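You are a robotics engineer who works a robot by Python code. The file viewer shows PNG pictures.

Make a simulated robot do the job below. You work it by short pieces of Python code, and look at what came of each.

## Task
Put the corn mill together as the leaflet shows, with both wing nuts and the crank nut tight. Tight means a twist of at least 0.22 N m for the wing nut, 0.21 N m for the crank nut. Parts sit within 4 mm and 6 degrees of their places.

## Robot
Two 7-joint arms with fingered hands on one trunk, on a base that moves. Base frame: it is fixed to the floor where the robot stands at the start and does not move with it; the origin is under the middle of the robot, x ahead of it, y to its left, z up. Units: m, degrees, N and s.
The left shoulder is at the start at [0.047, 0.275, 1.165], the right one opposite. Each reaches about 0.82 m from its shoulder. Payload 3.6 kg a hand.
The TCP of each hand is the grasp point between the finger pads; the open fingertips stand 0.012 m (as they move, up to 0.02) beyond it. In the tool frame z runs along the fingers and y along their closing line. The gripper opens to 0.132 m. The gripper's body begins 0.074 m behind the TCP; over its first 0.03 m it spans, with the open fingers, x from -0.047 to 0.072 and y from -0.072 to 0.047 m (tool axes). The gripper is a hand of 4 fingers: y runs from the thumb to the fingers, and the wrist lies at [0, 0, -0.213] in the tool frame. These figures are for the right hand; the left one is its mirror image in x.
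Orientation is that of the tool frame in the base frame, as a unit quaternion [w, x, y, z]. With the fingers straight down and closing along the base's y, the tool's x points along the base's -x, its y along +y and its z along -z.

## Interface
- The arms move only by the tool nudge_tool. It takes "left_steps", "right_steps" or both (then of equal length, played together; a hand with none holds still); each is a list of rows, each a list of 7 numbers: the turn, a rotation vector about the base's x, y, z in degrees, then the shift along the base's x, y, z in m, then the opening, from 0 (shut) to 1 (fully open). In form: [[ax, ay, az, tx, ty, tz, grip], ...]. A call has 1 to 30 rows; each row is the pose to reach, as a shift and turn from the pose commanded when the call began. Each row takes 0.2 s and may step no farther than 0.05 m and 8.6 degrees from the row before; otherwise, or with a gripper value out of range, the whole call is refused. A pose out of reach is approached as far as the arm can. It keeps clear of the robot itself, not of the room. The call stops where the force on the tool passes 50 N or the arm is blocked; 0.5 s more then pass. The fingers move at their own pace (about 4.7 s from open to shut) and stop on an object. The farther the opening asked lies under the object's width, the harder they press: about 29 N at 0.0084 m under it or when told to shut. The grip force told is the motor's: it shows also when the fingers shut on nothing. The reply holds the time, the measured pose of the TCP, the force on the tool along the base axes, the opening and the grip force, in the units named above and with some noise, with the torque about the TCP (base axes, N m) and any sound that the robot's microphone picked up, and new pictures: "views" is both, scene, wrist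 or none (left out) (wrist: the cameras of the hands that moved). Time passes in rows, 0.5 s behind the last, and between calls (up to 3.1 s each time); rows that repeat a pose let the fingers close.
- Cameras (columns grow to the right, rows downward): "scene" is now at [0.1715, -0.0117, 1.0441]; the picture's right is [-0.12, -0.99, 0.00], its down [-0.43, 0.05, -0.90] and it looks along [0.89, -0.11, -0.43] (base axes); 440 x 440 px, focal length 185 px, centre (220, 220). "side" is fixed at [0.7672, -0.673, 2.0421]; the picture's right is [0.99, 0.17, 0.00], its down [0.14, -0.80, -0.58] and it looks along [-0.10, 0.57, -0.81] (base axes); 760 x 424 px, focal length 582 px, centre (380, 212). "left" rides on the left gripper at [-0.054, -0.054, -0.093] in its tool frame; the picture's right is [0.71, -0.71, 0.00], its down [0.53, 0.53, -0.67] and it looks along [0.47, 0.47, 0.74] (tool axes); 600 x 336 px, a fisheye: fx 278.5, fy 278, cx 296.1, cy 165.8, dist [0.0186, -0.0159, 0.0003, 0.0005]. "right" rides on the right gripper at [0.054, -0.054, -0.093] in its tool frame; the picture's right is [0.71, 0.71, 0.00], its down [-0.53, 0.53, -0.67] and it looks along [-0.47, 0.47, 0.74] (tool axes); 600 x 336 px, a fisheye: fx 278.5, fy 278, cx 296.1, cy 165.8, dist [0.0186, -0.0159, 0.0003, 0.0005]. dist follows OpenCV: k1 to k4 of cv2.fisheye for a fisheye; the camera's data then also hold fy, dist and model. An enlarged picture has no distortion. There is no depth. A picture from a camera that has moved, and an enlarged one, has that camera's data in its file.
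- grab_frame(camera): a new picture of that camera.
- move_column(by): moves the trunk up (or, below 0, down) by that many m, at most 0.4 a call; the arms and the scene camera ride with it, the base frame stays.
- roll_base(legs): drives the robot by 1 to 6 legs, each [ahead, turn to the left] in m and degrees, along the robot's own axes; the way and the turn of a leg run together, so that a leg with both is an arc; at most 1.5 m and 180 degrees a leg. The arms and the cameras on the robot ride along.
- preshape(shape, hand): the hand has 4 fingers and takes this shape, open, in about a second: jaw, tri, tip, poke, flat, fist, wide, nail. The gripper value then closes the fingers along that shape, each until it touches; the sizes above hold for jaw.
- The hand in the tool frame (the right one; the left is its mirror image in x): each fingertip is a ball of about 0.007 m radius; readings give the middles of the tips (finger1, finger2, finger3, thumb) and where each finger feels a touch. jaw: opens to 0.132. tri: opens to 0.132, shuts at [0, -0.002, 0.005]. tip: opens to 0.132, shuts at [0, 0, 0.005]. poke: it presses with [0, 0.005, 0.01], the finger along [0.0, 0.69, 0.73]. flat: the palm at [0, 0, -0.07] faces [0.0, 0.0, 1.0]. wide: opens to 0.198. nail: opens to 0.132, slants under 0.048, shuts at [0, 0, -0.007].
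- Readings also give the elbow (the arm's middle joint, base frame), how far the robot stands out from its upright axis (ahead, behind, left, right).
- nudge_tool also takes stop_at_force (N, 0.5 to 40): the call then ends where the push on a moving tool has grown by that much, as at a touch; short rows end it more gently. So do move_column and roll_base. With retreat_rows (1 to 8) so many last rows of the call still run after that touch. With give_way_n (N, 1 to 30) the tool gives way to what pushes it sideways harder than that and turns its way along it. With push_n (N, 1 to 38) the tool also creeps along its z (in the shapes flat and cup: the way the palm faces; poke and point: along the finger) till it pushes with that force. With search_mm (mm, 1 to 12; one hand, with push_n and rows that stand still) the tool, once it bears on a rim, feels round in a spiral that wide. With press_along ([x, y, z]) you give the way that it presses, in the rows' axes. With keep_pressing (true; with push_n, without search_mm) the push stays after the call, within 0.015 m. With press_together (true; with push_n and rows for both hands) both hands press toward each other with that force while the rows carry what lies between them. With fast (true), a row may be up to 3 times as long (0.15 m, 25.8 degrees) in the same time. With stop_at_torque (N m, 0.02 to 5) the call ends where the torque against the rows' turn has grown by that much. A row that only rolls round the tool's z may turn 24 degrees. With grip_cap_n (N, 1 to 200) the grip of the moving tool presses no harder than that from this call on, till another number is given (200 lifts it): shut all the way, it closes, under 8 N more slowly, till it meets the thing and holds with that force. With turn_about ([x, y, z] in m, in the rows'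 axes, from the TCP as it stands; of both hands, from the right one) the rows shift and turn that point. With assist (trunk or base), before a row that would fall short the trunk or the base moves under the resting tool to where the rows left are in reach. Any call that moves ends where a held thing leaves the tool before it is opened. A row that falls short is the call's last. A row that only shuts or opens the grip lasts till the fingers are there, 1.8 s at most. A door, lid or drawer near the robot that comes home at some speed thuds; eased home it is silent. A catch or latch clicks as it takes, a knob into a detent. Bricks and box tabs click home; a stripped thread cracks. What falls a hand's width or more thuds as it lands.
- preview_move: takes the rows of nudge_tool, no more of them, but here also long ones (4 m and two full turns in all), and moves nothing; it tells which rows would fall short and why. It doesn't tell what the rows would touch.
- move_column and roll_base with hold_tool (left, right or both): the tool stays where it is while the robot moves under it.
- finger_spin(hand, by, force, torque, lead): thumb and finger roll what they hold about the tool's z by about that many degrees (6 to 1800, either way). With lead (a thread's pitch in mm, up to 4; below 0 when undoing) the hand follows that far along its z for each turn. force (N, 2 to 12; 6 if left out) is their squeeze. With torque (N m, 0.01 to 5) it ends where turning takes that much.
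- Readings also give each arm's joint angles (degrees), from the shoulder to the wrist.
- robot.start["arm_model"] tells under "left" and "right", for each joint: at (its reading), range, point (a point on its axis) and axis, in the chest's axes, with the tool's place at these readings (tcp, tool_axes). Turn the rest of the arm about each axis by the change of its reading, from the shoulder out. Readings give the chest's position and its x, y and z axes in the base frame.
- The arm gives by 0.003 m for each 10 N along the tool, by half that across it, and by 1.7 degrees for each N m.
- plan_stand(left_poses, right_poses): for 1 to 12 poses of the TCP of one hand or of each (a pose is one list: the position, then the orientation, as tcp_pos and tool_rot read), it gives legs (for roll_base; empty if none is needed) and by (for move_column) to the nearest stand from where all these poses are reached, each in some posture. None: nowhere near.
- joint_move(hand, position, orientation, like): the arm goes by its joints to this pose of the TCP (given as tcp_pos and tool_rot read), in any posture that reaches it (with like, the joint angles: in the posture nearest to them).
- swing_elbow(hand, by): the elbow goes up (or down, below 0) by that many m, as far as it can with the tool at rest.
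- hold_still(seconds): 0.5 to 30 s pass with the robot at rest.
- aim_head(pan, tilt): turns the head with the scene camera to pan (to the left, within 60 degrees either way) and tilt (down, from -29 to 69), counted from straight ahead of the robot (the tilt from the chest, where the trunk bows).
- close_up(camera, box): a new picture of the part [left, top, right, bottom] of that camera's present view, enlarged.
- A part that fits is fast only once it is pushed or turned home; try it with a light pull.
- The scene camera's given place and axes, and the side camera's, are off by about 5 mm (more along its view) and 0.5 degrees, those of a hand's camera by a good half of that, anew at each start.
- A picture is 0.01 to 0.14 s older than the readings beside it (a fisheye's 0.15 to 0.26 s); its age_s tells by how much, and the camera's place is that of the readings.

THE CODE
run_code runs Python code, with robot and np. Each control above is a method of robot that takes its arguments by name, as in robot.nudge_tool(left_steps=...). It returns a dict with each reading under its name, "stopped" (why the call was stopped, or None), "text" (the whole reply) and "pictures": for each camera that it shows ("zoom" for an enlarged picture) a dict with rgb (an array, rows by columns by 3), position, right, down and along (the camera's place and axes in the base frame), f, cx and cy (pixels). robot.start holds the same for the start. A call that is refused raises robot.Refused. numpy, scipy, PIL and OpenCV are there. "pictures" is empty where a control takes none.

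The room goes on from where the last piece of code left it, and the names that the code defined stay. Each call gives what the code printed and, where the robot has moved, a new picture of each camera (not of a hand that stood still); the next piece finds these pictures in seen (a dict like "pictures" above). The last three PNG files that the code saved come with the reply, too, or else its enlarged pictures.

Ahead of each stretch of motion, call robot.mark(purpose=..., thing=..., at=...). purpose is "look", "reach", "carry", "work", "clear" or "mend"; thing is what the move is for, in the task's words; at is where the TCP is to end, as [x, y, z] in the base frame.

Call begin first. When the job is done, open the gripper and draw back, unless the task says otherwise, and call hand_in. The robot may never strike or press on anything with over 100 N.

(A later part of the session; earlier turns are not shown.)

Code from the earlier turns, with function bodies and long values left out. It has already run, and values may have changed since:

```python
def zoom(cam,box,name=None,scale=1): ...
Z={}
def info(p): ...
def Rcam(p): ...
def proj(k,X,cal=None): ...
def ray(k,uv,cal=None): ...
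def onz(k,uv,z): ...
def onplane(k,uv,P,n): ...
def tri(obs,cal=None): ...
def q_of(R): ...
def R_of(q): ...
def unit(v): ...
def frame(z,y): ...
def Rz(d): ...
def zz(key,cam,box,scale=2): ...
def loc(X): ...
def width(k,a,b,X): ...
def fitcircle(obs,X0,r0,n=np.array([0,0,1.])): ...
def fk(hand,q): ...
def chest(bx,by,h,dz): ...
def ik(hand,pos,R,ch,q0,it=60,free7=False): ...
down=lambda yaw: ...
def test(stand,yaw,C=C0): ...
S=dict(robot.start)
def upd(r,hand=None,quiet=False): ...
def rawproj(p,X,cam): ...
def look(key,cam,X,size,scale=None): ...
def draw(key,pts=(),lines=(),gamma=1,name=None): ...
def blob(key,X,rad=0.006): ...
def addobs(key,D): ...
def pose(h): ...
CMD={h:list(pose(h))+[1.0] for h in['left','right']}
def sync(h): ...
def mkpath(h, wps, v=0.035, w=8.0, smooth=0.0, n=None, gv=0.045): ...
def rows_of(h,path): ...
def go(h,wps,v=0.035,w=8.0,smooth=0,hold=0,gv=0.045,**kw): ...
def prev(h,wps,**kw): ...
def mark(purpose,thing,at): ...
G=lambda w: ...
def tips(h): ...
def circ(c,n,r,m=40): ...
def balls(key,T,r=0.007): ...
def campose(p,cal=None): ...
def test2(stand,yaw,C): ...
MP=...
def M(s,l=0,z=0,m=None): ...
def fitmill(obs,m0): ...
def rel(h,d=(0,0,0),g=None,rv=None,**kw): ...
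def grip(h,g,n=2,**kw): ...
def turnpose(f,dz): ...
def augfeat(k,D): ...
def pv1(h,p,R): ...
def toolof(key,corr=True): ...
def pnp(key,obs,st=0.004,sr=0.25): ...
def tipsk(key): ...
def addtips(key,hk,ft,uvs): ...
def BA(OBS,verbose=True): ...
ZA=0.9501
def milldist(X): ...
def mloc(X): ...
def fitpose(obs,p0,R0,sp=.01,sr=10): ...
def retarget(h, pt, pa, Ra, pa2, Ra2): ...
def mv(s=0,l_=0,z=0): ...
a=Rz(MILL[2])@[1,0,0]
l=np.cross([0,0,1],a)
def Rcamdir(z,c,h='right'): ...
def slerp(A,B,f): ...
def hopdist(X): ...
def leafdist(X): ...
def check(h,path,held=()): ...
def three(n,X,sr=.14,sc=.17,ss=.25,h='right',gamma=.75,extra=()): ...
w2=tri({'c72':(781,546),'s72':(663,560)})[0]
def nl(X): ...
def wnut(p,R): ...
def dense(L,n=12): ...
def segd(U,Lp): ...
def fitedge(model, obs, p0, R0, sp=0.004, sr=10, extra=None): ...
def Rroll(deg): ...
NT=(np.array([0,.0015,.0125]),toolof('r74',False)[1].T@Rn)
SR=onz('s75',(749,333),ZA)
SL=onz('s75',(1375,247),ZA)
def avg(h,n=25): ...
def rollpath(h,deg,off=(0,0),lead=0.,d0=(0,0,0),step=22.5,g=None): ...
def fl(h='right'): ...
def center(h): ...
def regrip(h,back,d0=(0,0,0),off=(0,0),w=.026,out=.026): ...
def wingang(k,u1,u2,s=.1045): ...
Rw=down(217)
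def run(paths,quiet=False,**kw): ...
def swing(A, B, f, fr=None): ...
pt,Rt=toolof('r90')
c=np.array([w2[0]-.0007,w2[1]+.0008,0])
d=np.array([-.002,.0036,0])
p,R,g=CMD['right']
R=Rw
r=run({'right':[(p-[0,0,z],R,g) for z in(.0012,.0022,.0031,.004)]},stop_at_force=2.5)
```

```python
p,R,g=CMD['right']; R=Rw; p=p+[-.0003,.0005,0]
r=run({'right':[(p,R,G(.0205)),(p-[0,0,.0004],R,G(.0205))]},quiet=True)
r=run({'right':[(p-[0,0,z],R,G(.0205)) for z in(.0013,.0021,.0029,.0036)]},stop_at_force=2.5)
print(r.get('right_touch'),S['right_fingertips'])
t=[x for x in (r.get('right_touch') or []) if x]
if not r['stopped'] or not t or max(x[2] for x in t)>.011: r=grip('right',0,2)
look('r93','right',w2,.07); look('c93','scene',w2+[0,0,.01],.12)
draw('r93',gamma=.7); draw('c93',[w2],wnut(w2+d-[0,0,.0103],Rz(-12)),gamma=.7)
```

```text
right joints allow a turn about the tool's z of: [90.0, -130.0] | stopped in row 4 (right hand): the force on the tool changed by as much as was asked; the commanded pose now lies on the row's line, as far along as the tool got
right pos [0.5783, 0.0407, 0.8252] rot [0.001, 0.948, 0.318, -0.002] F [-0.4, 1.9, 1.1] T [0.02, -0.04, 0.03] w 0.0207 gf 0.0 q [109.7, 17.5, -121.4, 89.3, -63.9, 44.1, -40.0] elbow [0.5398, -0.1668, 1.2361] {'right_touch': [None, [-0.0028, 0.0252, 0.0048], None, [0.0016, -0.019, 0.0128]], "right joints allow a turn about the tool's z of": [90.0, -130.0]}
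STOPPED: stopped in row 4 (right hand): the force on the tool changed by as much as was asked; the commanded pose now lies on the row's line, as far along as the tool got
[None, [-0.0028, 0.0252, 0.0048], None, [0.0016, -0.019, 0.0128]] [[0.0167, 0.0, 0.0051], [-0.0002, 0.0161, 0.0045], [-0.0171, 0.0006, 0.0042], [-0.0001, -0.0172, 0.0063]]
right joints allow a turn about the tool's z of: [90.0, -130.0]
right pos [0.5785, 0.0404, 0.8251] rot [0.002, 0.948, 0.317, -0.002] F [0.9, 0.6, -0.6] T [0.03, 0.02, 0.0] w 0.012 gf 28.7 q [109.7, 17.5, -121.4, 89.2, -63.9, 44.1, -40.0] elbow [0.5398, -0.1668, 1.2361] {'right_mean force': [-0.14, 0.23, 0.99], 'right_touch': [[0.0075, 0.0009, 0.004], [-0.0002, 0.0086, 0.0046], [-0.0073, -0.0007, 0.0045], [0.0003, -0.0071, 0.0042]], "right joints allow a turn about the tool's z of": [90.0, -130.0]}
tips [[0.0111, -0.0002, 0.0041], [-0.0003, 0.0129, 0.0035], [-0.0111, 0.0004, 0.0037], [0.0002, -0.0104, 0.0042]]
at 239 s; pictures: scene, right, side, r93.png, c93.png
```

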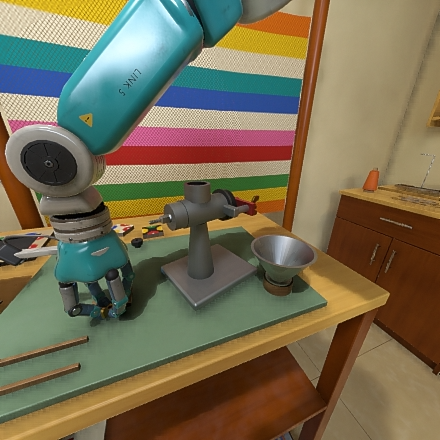

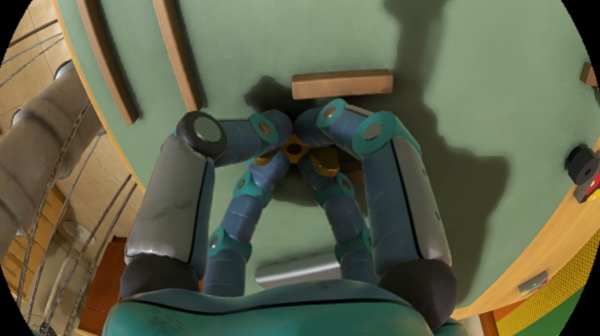

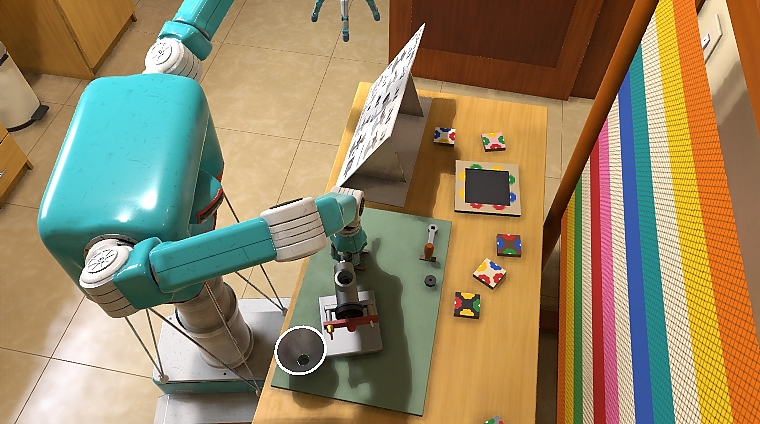

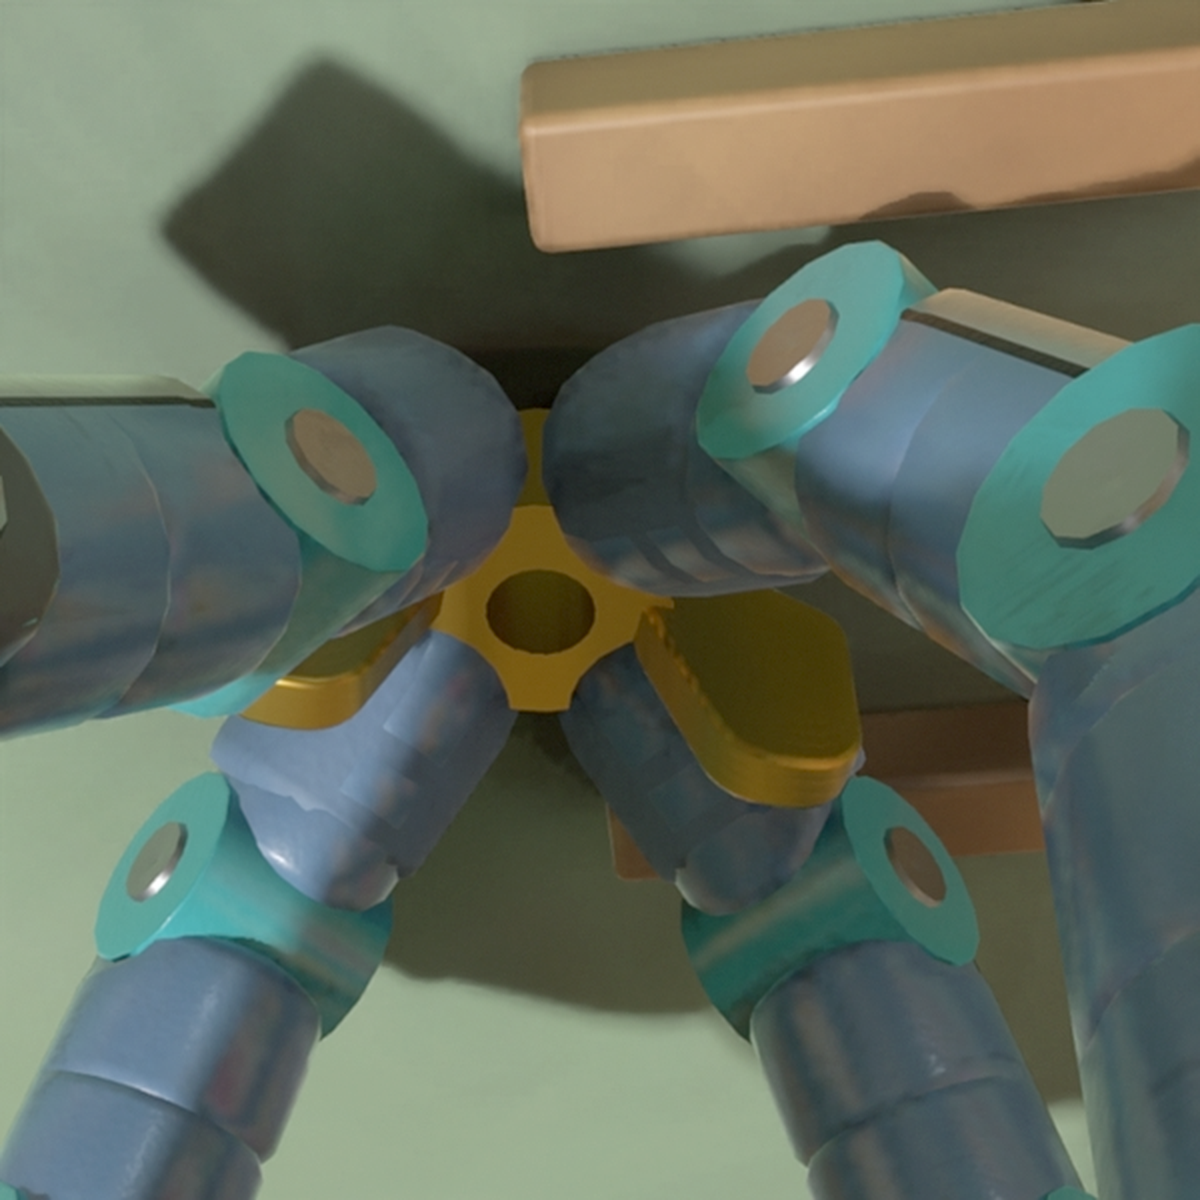

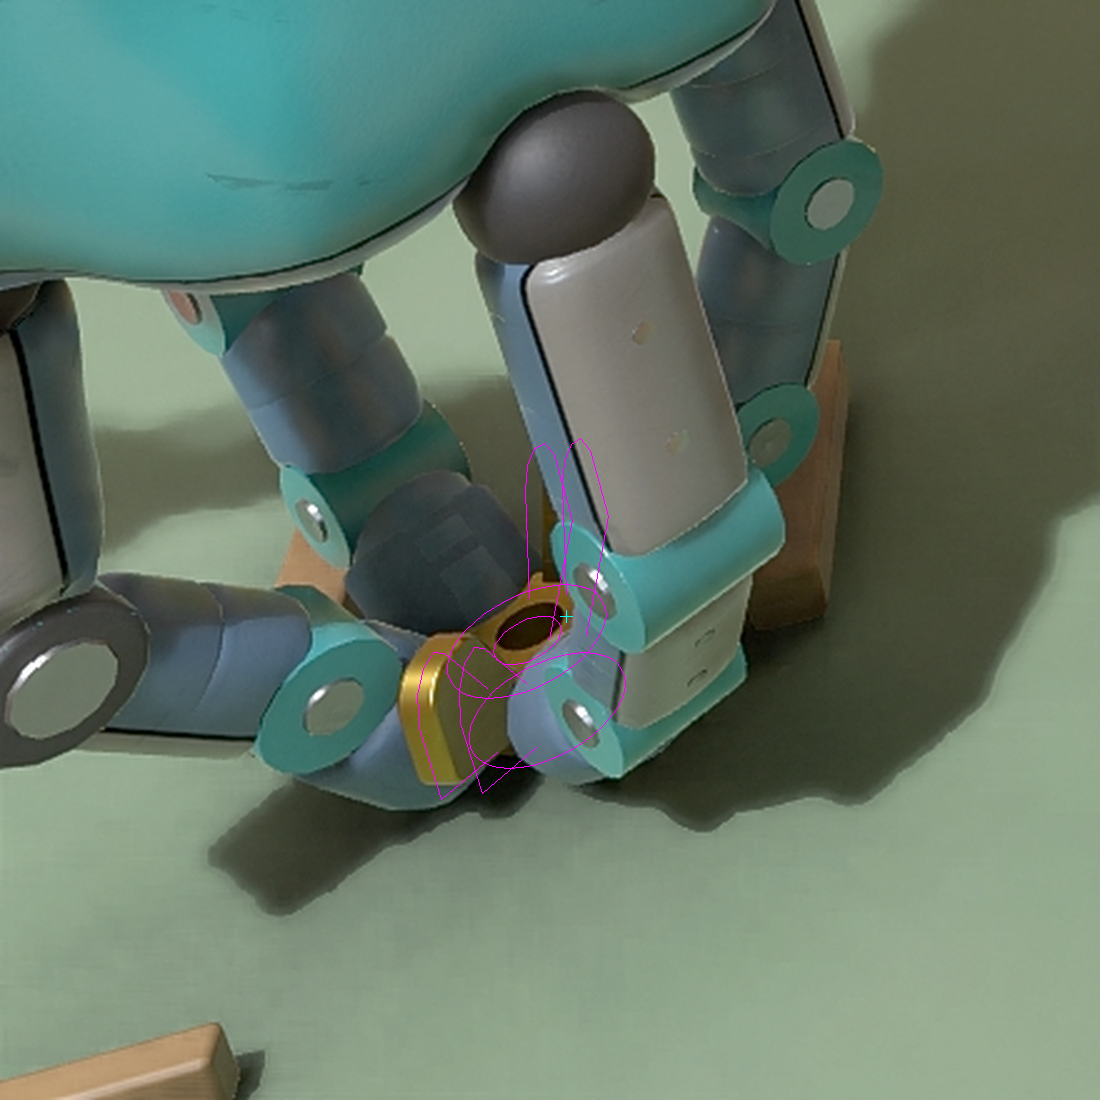

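```python
def intool(k,uv,z):
    p_,R_=toolof(k); return np.round(R_.T@(onplane(k,uv,p_+R_[:,2]*z,R_[:,2])-p_)*1000,2)
print(intool('r74',(578,642),.003),intool('r93',(540.5,612),.003),intool('r78',(581,449),.003))
p,R,g=CMD['right']; Rg=Rroll(-97)
wp=[(p+[0,0.003,.045],R,None),((.68,.05,.97),swing(R,Rg,.1,.2),None),((.71,-.13,1.05),swing(R,Rg,.55,.65),None),(M(.145,.055,.045),swing(R,Rg,.93,.97),None),(M(.136,.042,.006),Rg,None),(M(.118,.0415,.002),Rg,None)]
path=[(p+[0,0,.008],R,0.)]+mkpath('right',wp,v=.030,w=8,smooth=2); check('right',path,[((0,0,.008),.012)])
print(robot.preview_move(right_steps=rows_of('right',path))['text'])
```

```text
[-0.66  2.13  3.  ] [-0.64  1.35  3.  ] [-0.6   1.44  3.  ]
21 rows {('held', 'mill'): (0.001, 20), ('held', 'mat'): (0.004, 0), ('hand', 'mill'): (0.016, 20), ('hand', 'mat'): (0.019, 0)} q end [  53.   62.  -71.   60.   -0.   90. -166.] J7 [-166.  -40.]
every row is in reach
right fingertips at the last pose, as now bent (base frame): [[0.689, -0.209, 0.96], [0.691, -0.208, 0.944], [0.676, -0.213, 0.943], [0.675, -0.213, 0.958]]
at 239 s; pictures: scene, side
```

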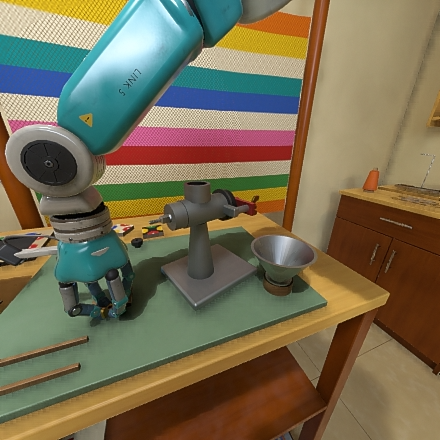

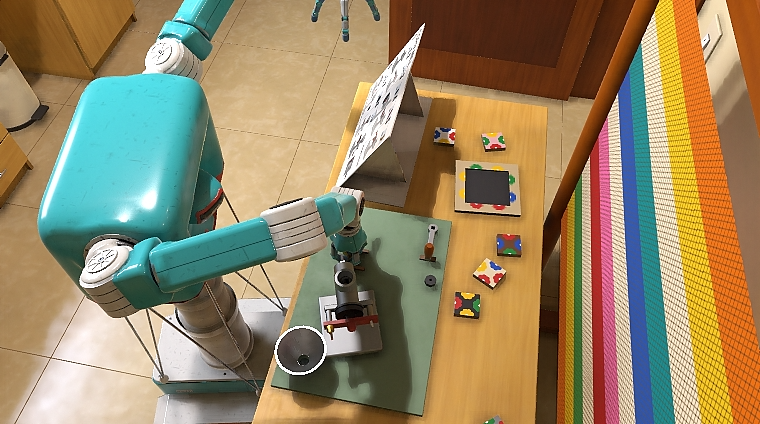

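```python
mark('carry','wing nut',M(.10,.042,0))
path[-1]=(path[-1][0]+a*.002,path[-1][1],0.)
r=run({'right':path})
look('r94','right',M(.085,.02,0),.17); look('c94','scene',SL+a*.012,.11); look('s94','side',M(.1,.02,0),.2); look('r95','right',SL+a*.015,.05)
p_,R_=toolof('r94',False)
for k in('r94','c94','s94'): draw(k,[M(*v) for v in MP.values()],wnut(p_+R_@NT[0],R_@NT[1]) if k[0]!='r' else [],gamma=.7)
```

```text
right joints allow a turn about the tool's z of: [360.0, -10.0]
right pos [0.6843, -0.2153, 0.9517] rot [0.678, -0.578, -0.403, -0.208] F [-0.4, 0.5, 0.2] T [0.01, -0.04, 0.01] w 0.012 gf 28.8 q [52.7, 62.2, -70.7, 59.5, 0.0, 90.0, -166.4] elbow [0.4892, -0.4712, 1.0725] {'right_touch': [[0.0077, 0.0013, 0.0039], [0.0001, 0.0093, 0.0037], [-0.0083, -0.0004, 0.0032], [-0.0007, -0.0061, 0.0032]], "right joints allow a turn about the tool's z of": [360.0, -10.0]}
at 244 s; pictures: scene, right, side, r94.png, c94.png, s94.png
```

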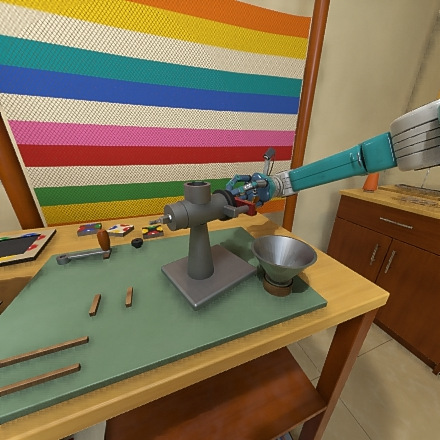

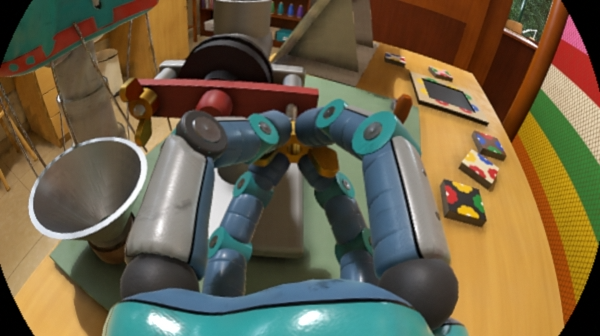

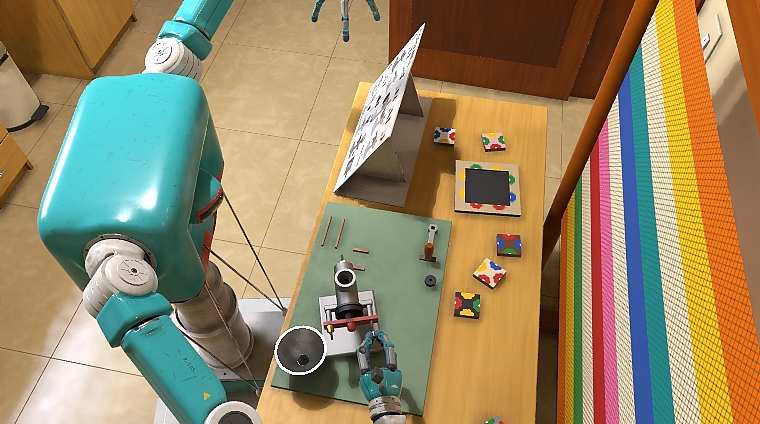

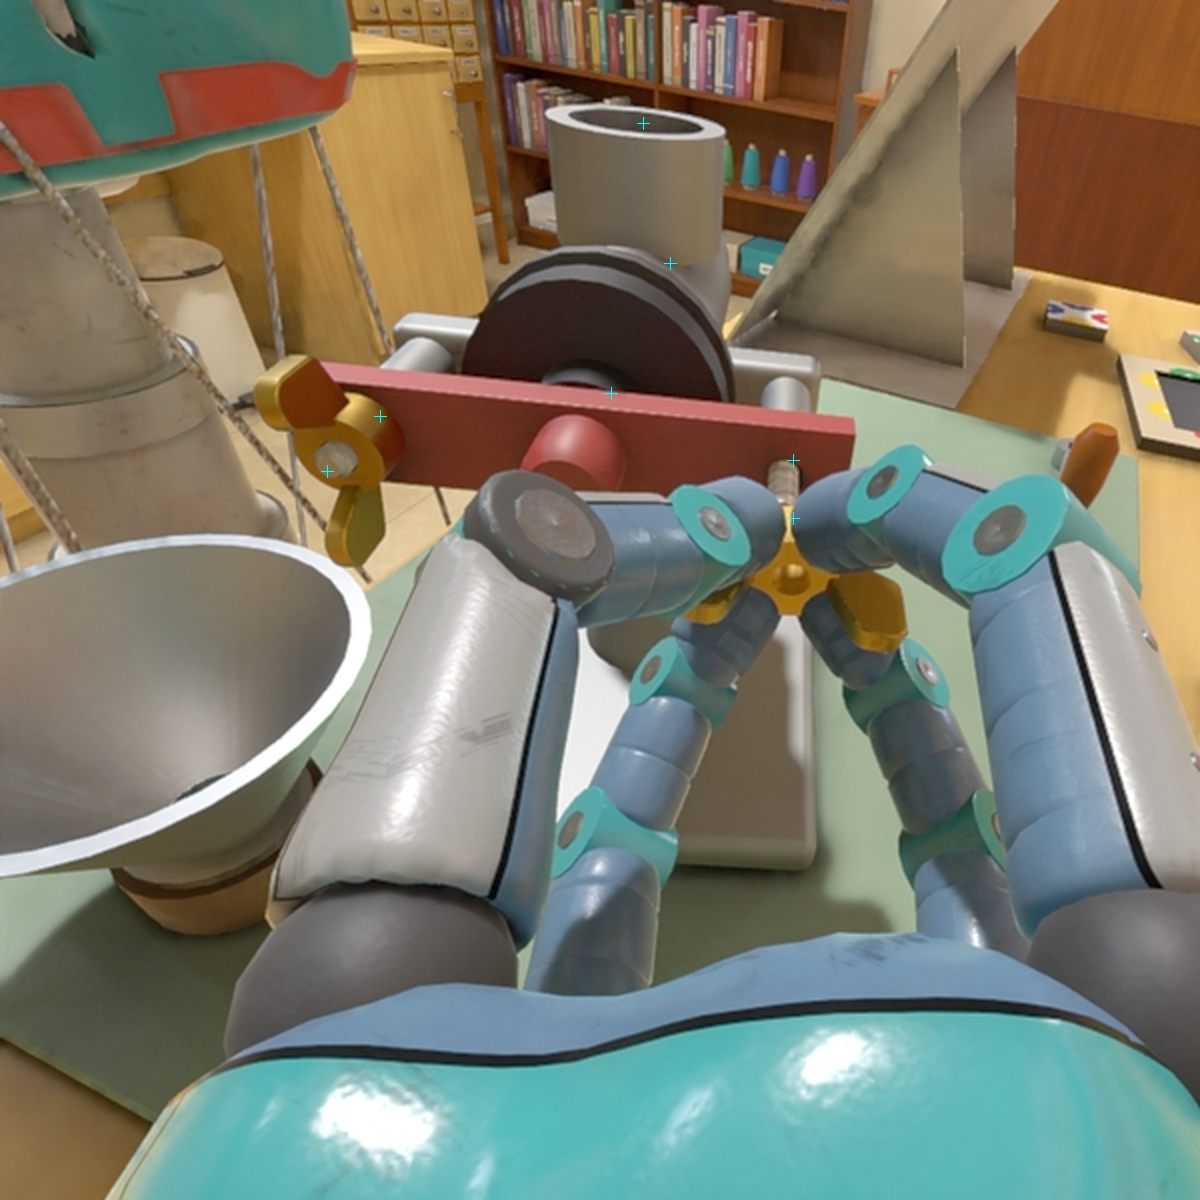

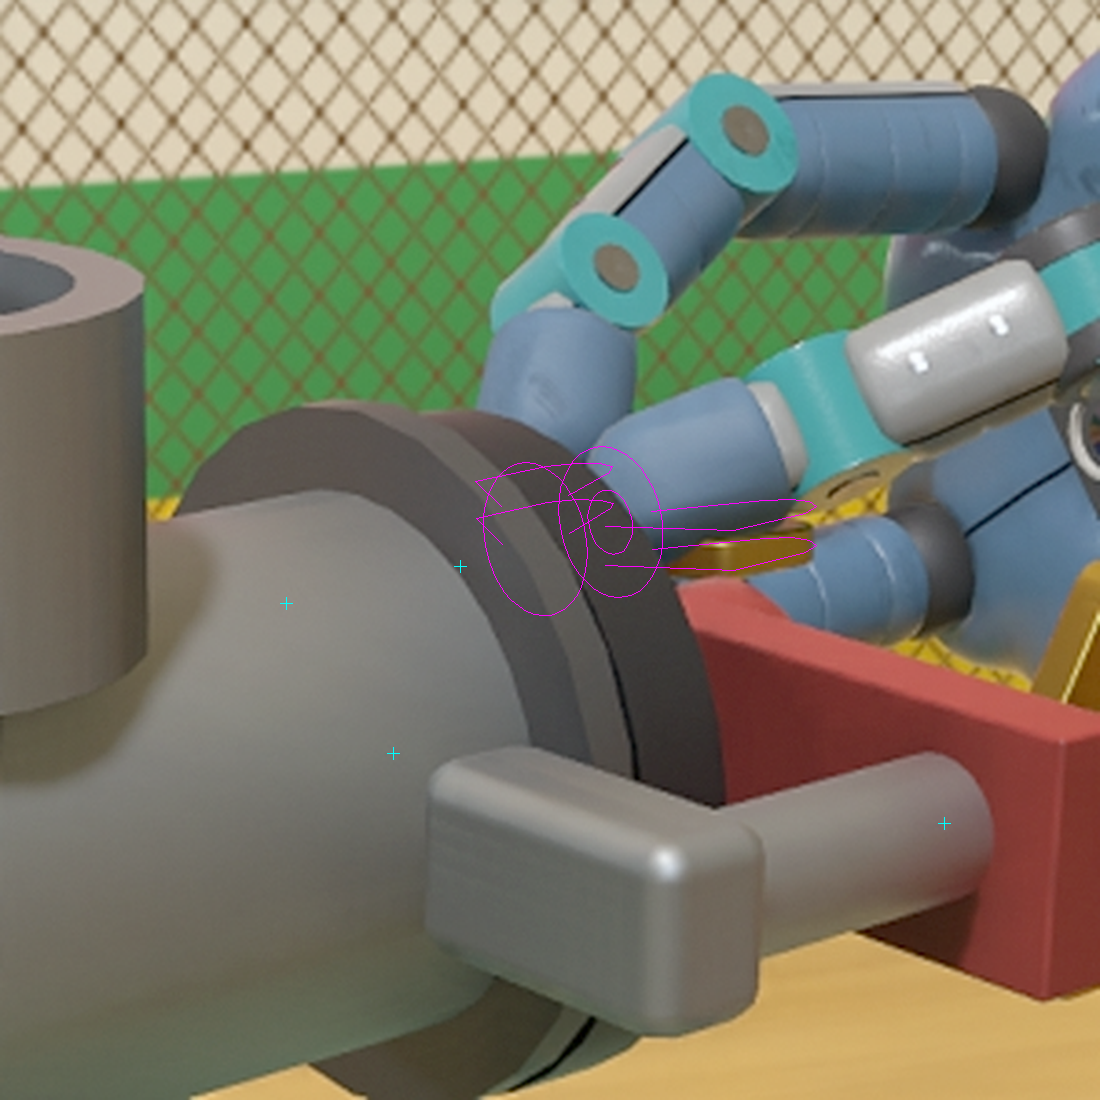

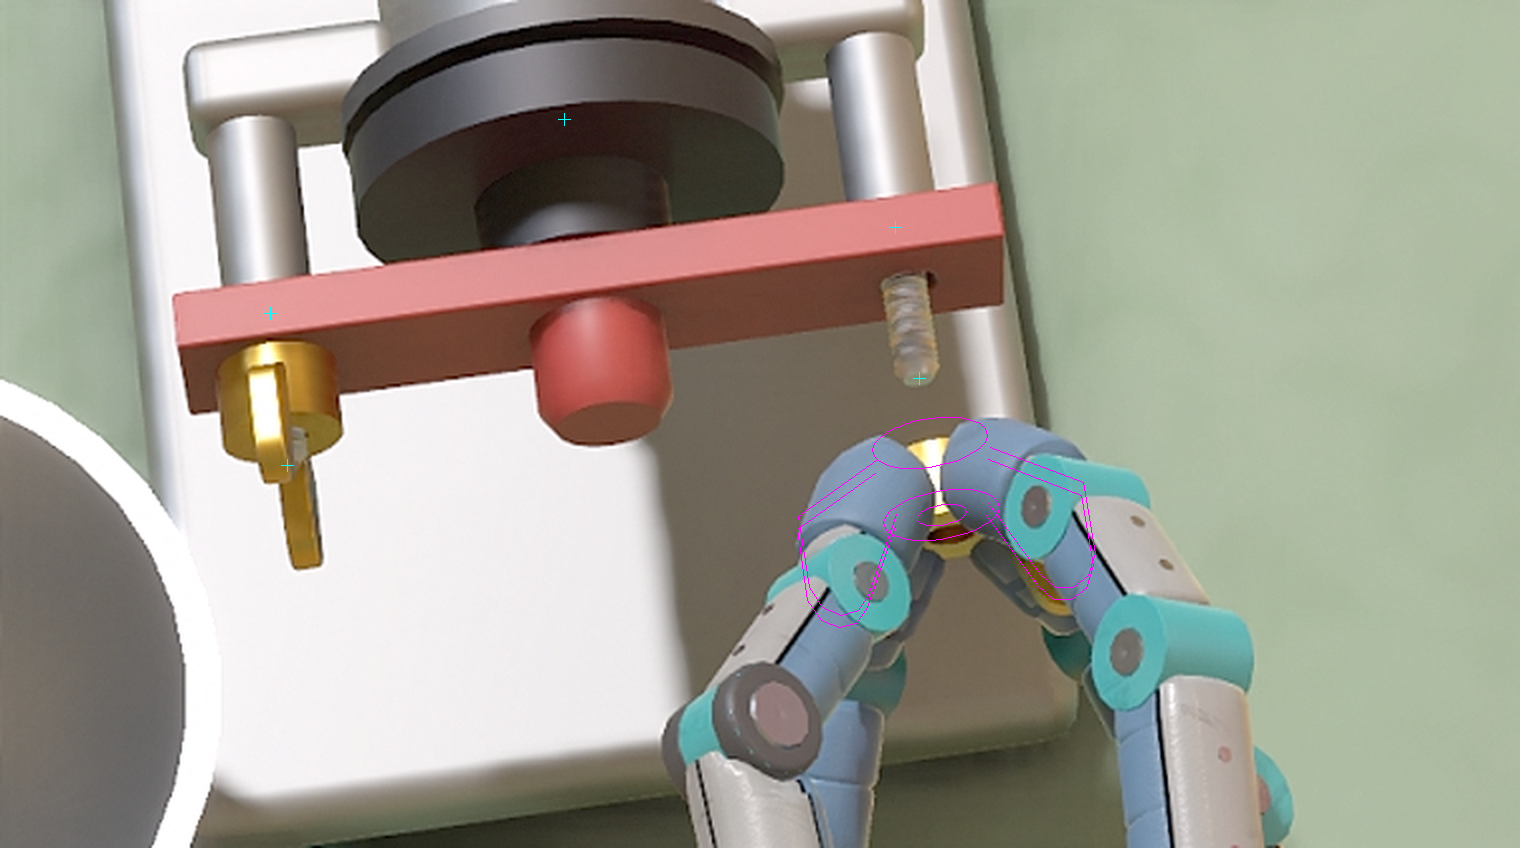

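```python
A=tri({'c75':(586,293),'s75':(835,462)}); B=tri({'c94':(617,266),'s94':(1036,506)}); print(mloc(A[0]),A[1],mloc(B[0]),B[1])
SL=onz('s94',(920,376),ZA); print('stud',mloc(SL))
ax1=M(.1053,-.0423+.0003,-.0028)   # where nut 1 was in 75
q=Rroll(-95).T@(A[0]-ax1); print('nut by joint',mloc(B[0]-Rroll(-97)@q))
pnp('r94',[(M(0,0,.0455),(636,122)),(SL-l*.0842,(327,466)),(SL-a*.0137,(783,473))]); Z['r95']['grp']='Gr94'
pt,Rt=toolof('r94'); print('tool',mloc(pt),mloc(CMD['right'][0]),np.degrees(np.cross(Rt[:,2],-a)))
pt1,Rt1=toolof('r75'); q=Rt1.T@(ax1-pt1); print('nut by pnp',mloc(pt+Rt@q))
stl=[circ(X-a*d,a,r_) for X in(SL,) for d,r_ in((0,.002),(.0015,.003),(.0137,.003),(.0217,.0055),(-.021,.00325))]
draw('r95',[],stl,gamma=.7)
draw('r76',[],[circ(SR-a*d,a,r_) for d,r_ in((0,.002),(.0015,.003),(.0137,.003),(.0217,.0055),(-.02,.00325))],gamma=.7)
```

```text
[124.3 -32.3  21.5] [0.4, 0.4] [126.7  53.   24.1] [0.0, 0.0]
stud [96.  42.2  0. ]
nut by joint [107.7  44.2  -0.5]
pnp r94 [ 2.8 -2.3  0.9] [-0.16  0.05 -0.07] res [ 0.   0.2 -0.2 -0.2  0.2  0.1]
tool [121.8  42.8   2.5] [120.   41.5   2. ] [-0.3269 -0.1062  0.249 ]
nut by pnp [107.6  43.7  -0.7]
at 244 s; pictures: r95.png, r76.png
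```

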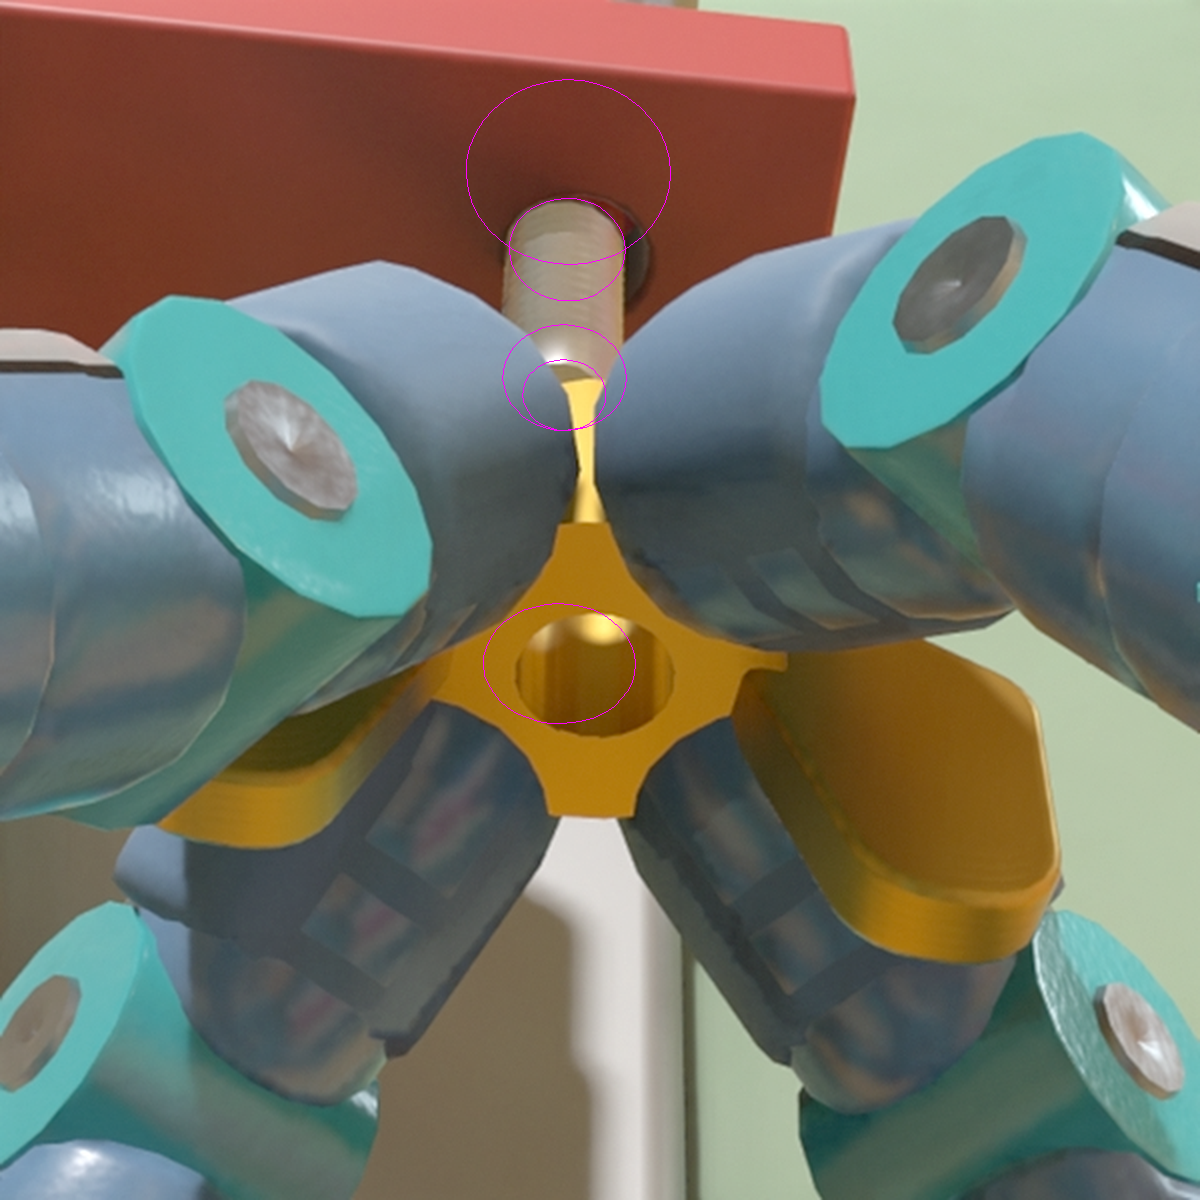

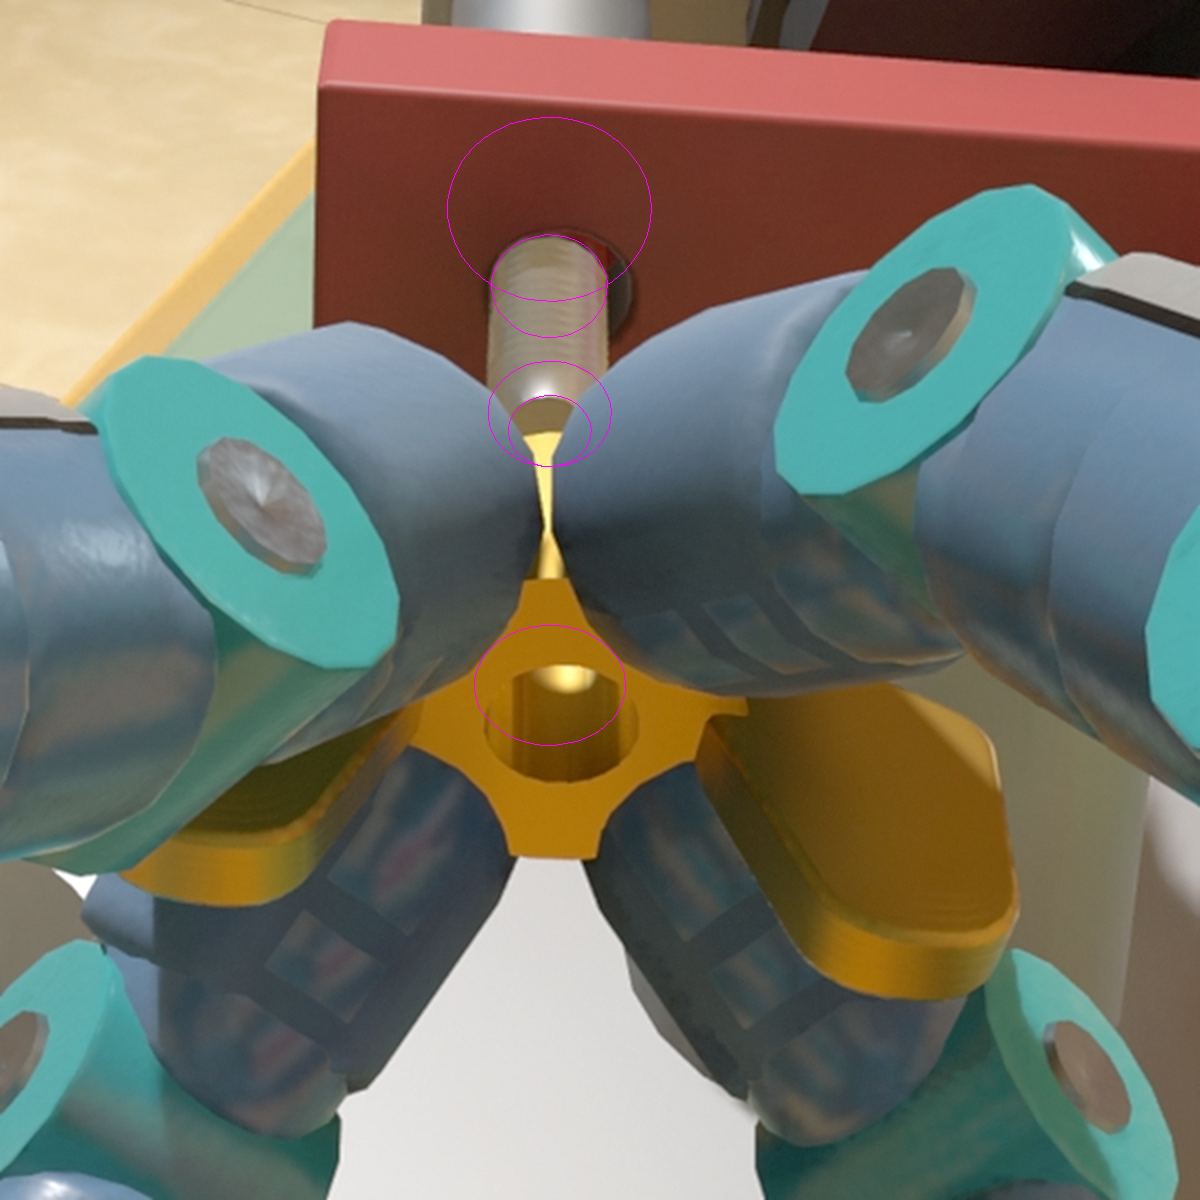

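```python
p,R,g=CMD['right']; Rin=R.copy()
mark('carry','wing nut',p+mv(-22.5,-1.4,.6))
path=[(p+mv(-d_,-1.4,.6),R,0.) for d_ in(4,8,11,13,15,17.5,20,21.2,22.2,23.1,24,24.8,25.6)]
before=np.array(S['right_tcp_pos'])
r=run({'right':path},stop_at_force=3); fl()
print(mloc(S['right_tcp_pos'])-mloc(before))
look('r96','right',SL+a*.003,.05); look('s96','side',M(.1,.02,0),.2)
for k in('r96','s96'): draw(k,gamma=.7)
```

```text
right joints allow a turn about the tool's z of: [360.0, -30.0] | stopped in row 13 (right hand): the force on the tool changed by as much as was asked; the commanded pose now lies on the row's line, as far along as the tool got
right pos [0.6767, -0.195, 0.9529] rot [0.678, -0.58, -0.402, -0.207] F [-0.7, -1.1, -0.3] T [-0.05, -0.03, -0.02] w 0.0121 gf 29.1 q [50.6, 62.4, -66.5, 65.2, -2.7, 85.0, -164.5] elbow [0.4832, -0.4749, 1.0666] {'right_touch': [[0.0072, 0.001, 0.0037], [-0.0005, 0.0095, 0.0047], [-0.008, -0.0007, 0.0043], [-0.0002, -0.0061, 0.0037]], "right joints allow a turn about the tool's z of": [360.0, -30.0]}
STOPPED: stopped in row 13 (right hand): the force on the tool changed by as much as was asked; the commanded pose now lies on the row's line, as far along as the tool got
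F(s,l,z) [ 0.8 -1.  -0.3] T [ 0.01 -0.06 -0.02] tips [[0.0111, -0.0002, 0.0041], [-0.0003, 0.0129, 0.0035], [-0.0111, 0.0004, 0.0037], [0.0002, -0.0104, 0.0042]]
[-21.6  -0.9   1.2]
at 247 s; pictures: scene, right, side, r96.png, s96.png
```

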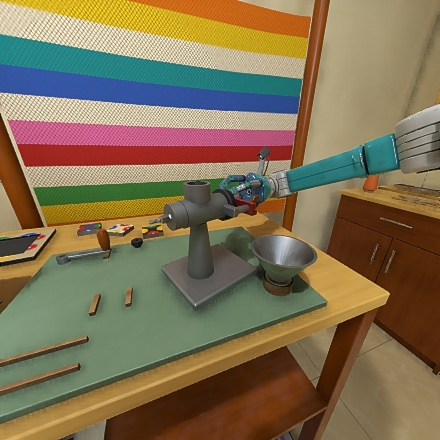

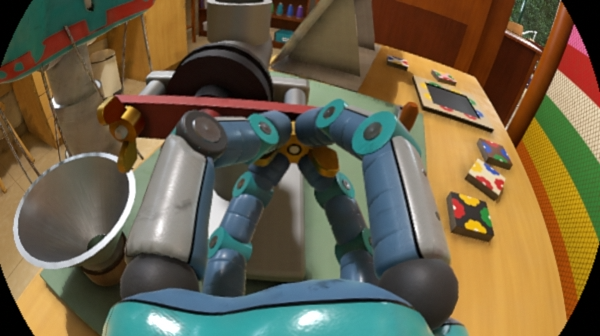

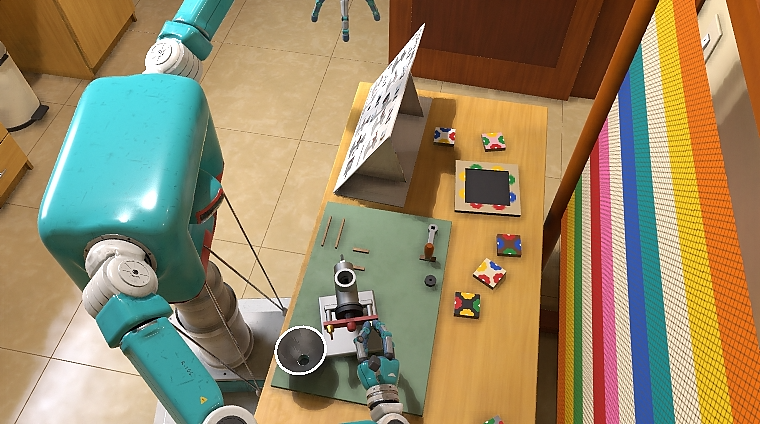

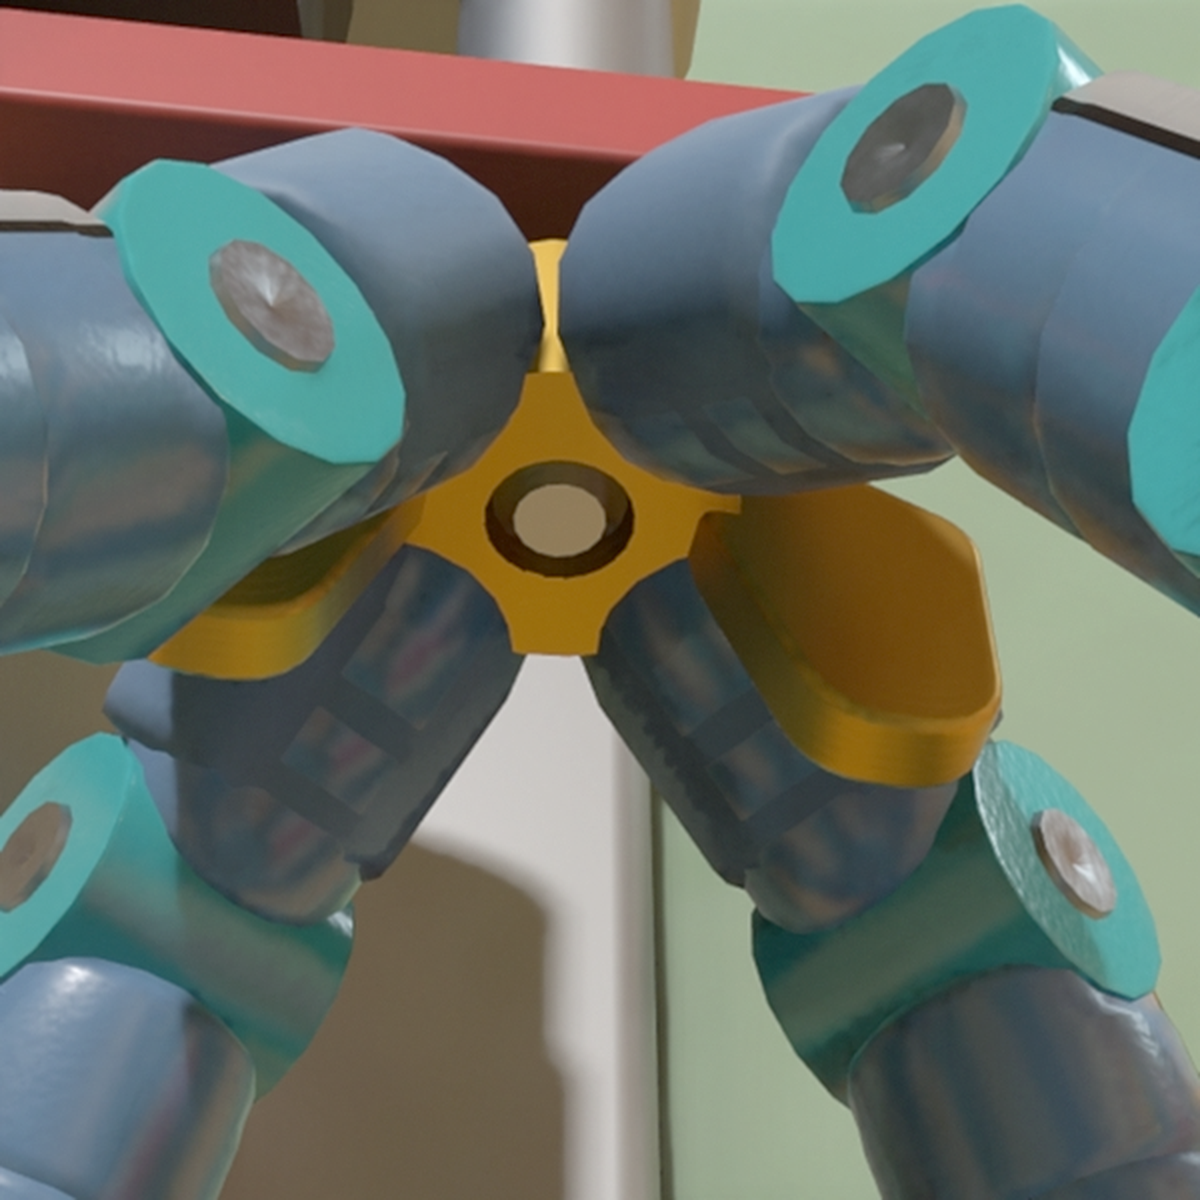

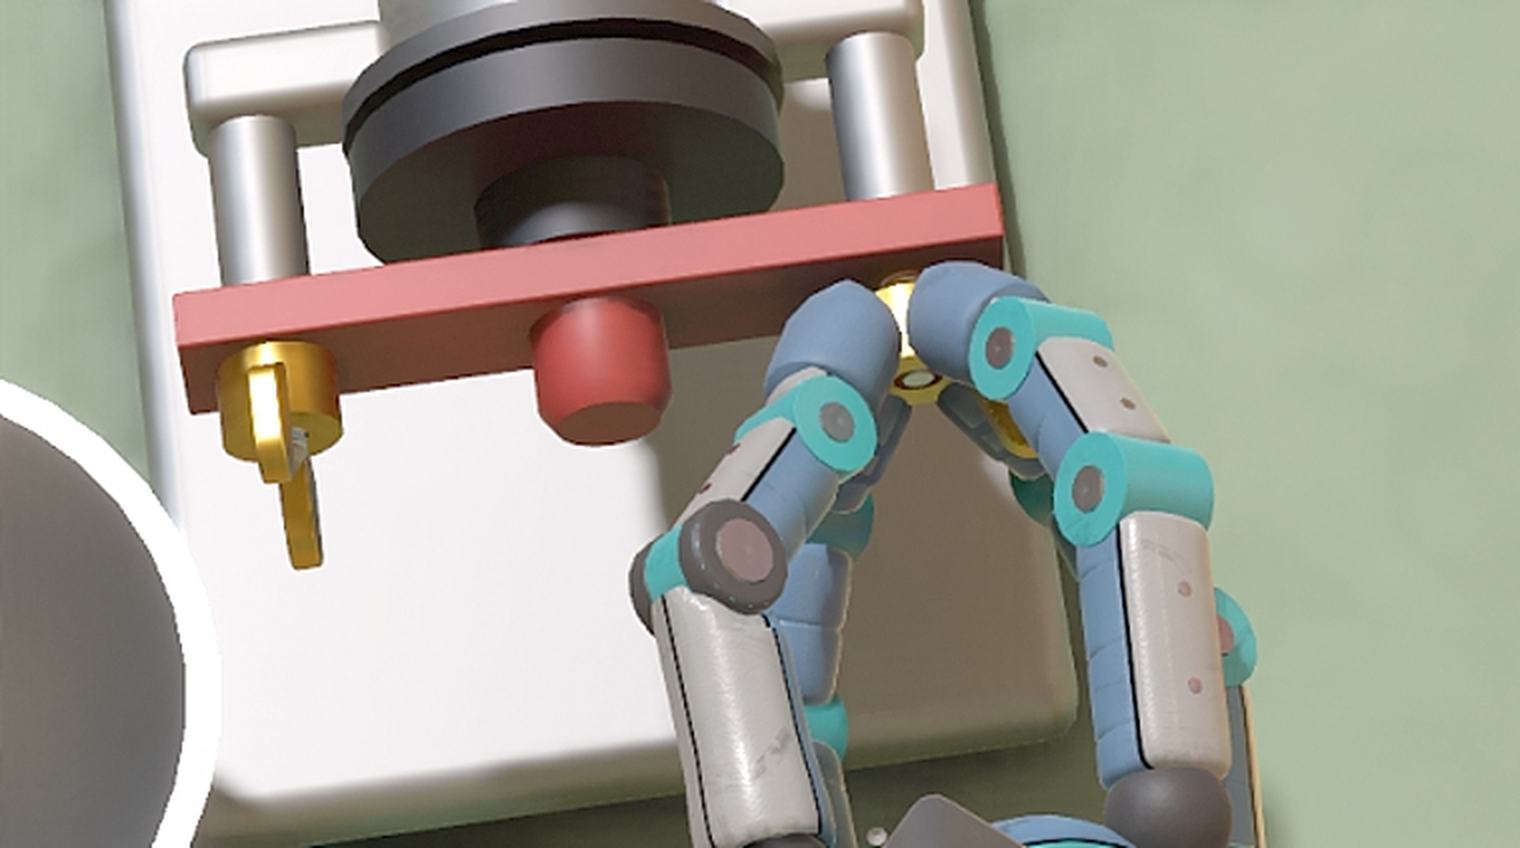

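```python
CMD['right'][1]=Rin
mark('work','wing nut',CMD['right'][0]-a*.004)
path=rollpath('right',358,off=(-.2,1.0),lead=1.1,d0=mv(-.3,-.15,0))
print(robot.preview_move(right_steps=rows_of('right',path))['text'][:200])
r=run({'right':path},stop_at_torque=.25); fl()
look('r97','right',SL+a*.003,.05); draw('r97',gamma=.7)
```

```text
right hand would fall short: row 9, 10, 11, 12, 13, 14 (row 9: joint 6, 7 at its end (1 is at the shoulder); short by 0.002 m and 114.0 degrees; another posture of the arm reaches the last pose; with 
right joints allow a turn about the tool's z of: [10.0, -360.0]
right pos [0.6756, -0.1937, 0.9527] rot [0.674, -0.574, -0.411, -0.218] F [2.8, -1.4, 1.5] T [0.0, 0.01, -0.02] w 0.0123 gf 29.1 q [80.4, 59.7, -126.5, 65.2, 34.8, 91.8, 169.3] elbow [0.5335, -0.4278, 1.1543] {'right_touch': [[0.0082, 0.0011, 0.0043], [-0.0003, 0.0088, 0.0031], [-0.0083, -0.0009, 0.0051], [0.0005, -0.0077, 0.0037]], "right joints allow a turn about the tool's z of": [10.0, -360.0]}
F(s,l,z) [2.2 2.2 1.5] T [-0.01  0.   -0.02] tips [[0.0111, -0.0002, 0.0041], [-0.0003, 0.0129, 0.0035], [-0.0111, 0.0004, 0.0037], [0.0002, -0.0104, 0.0042]]
at 251 s; pictures: scene, side, r97.png
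```

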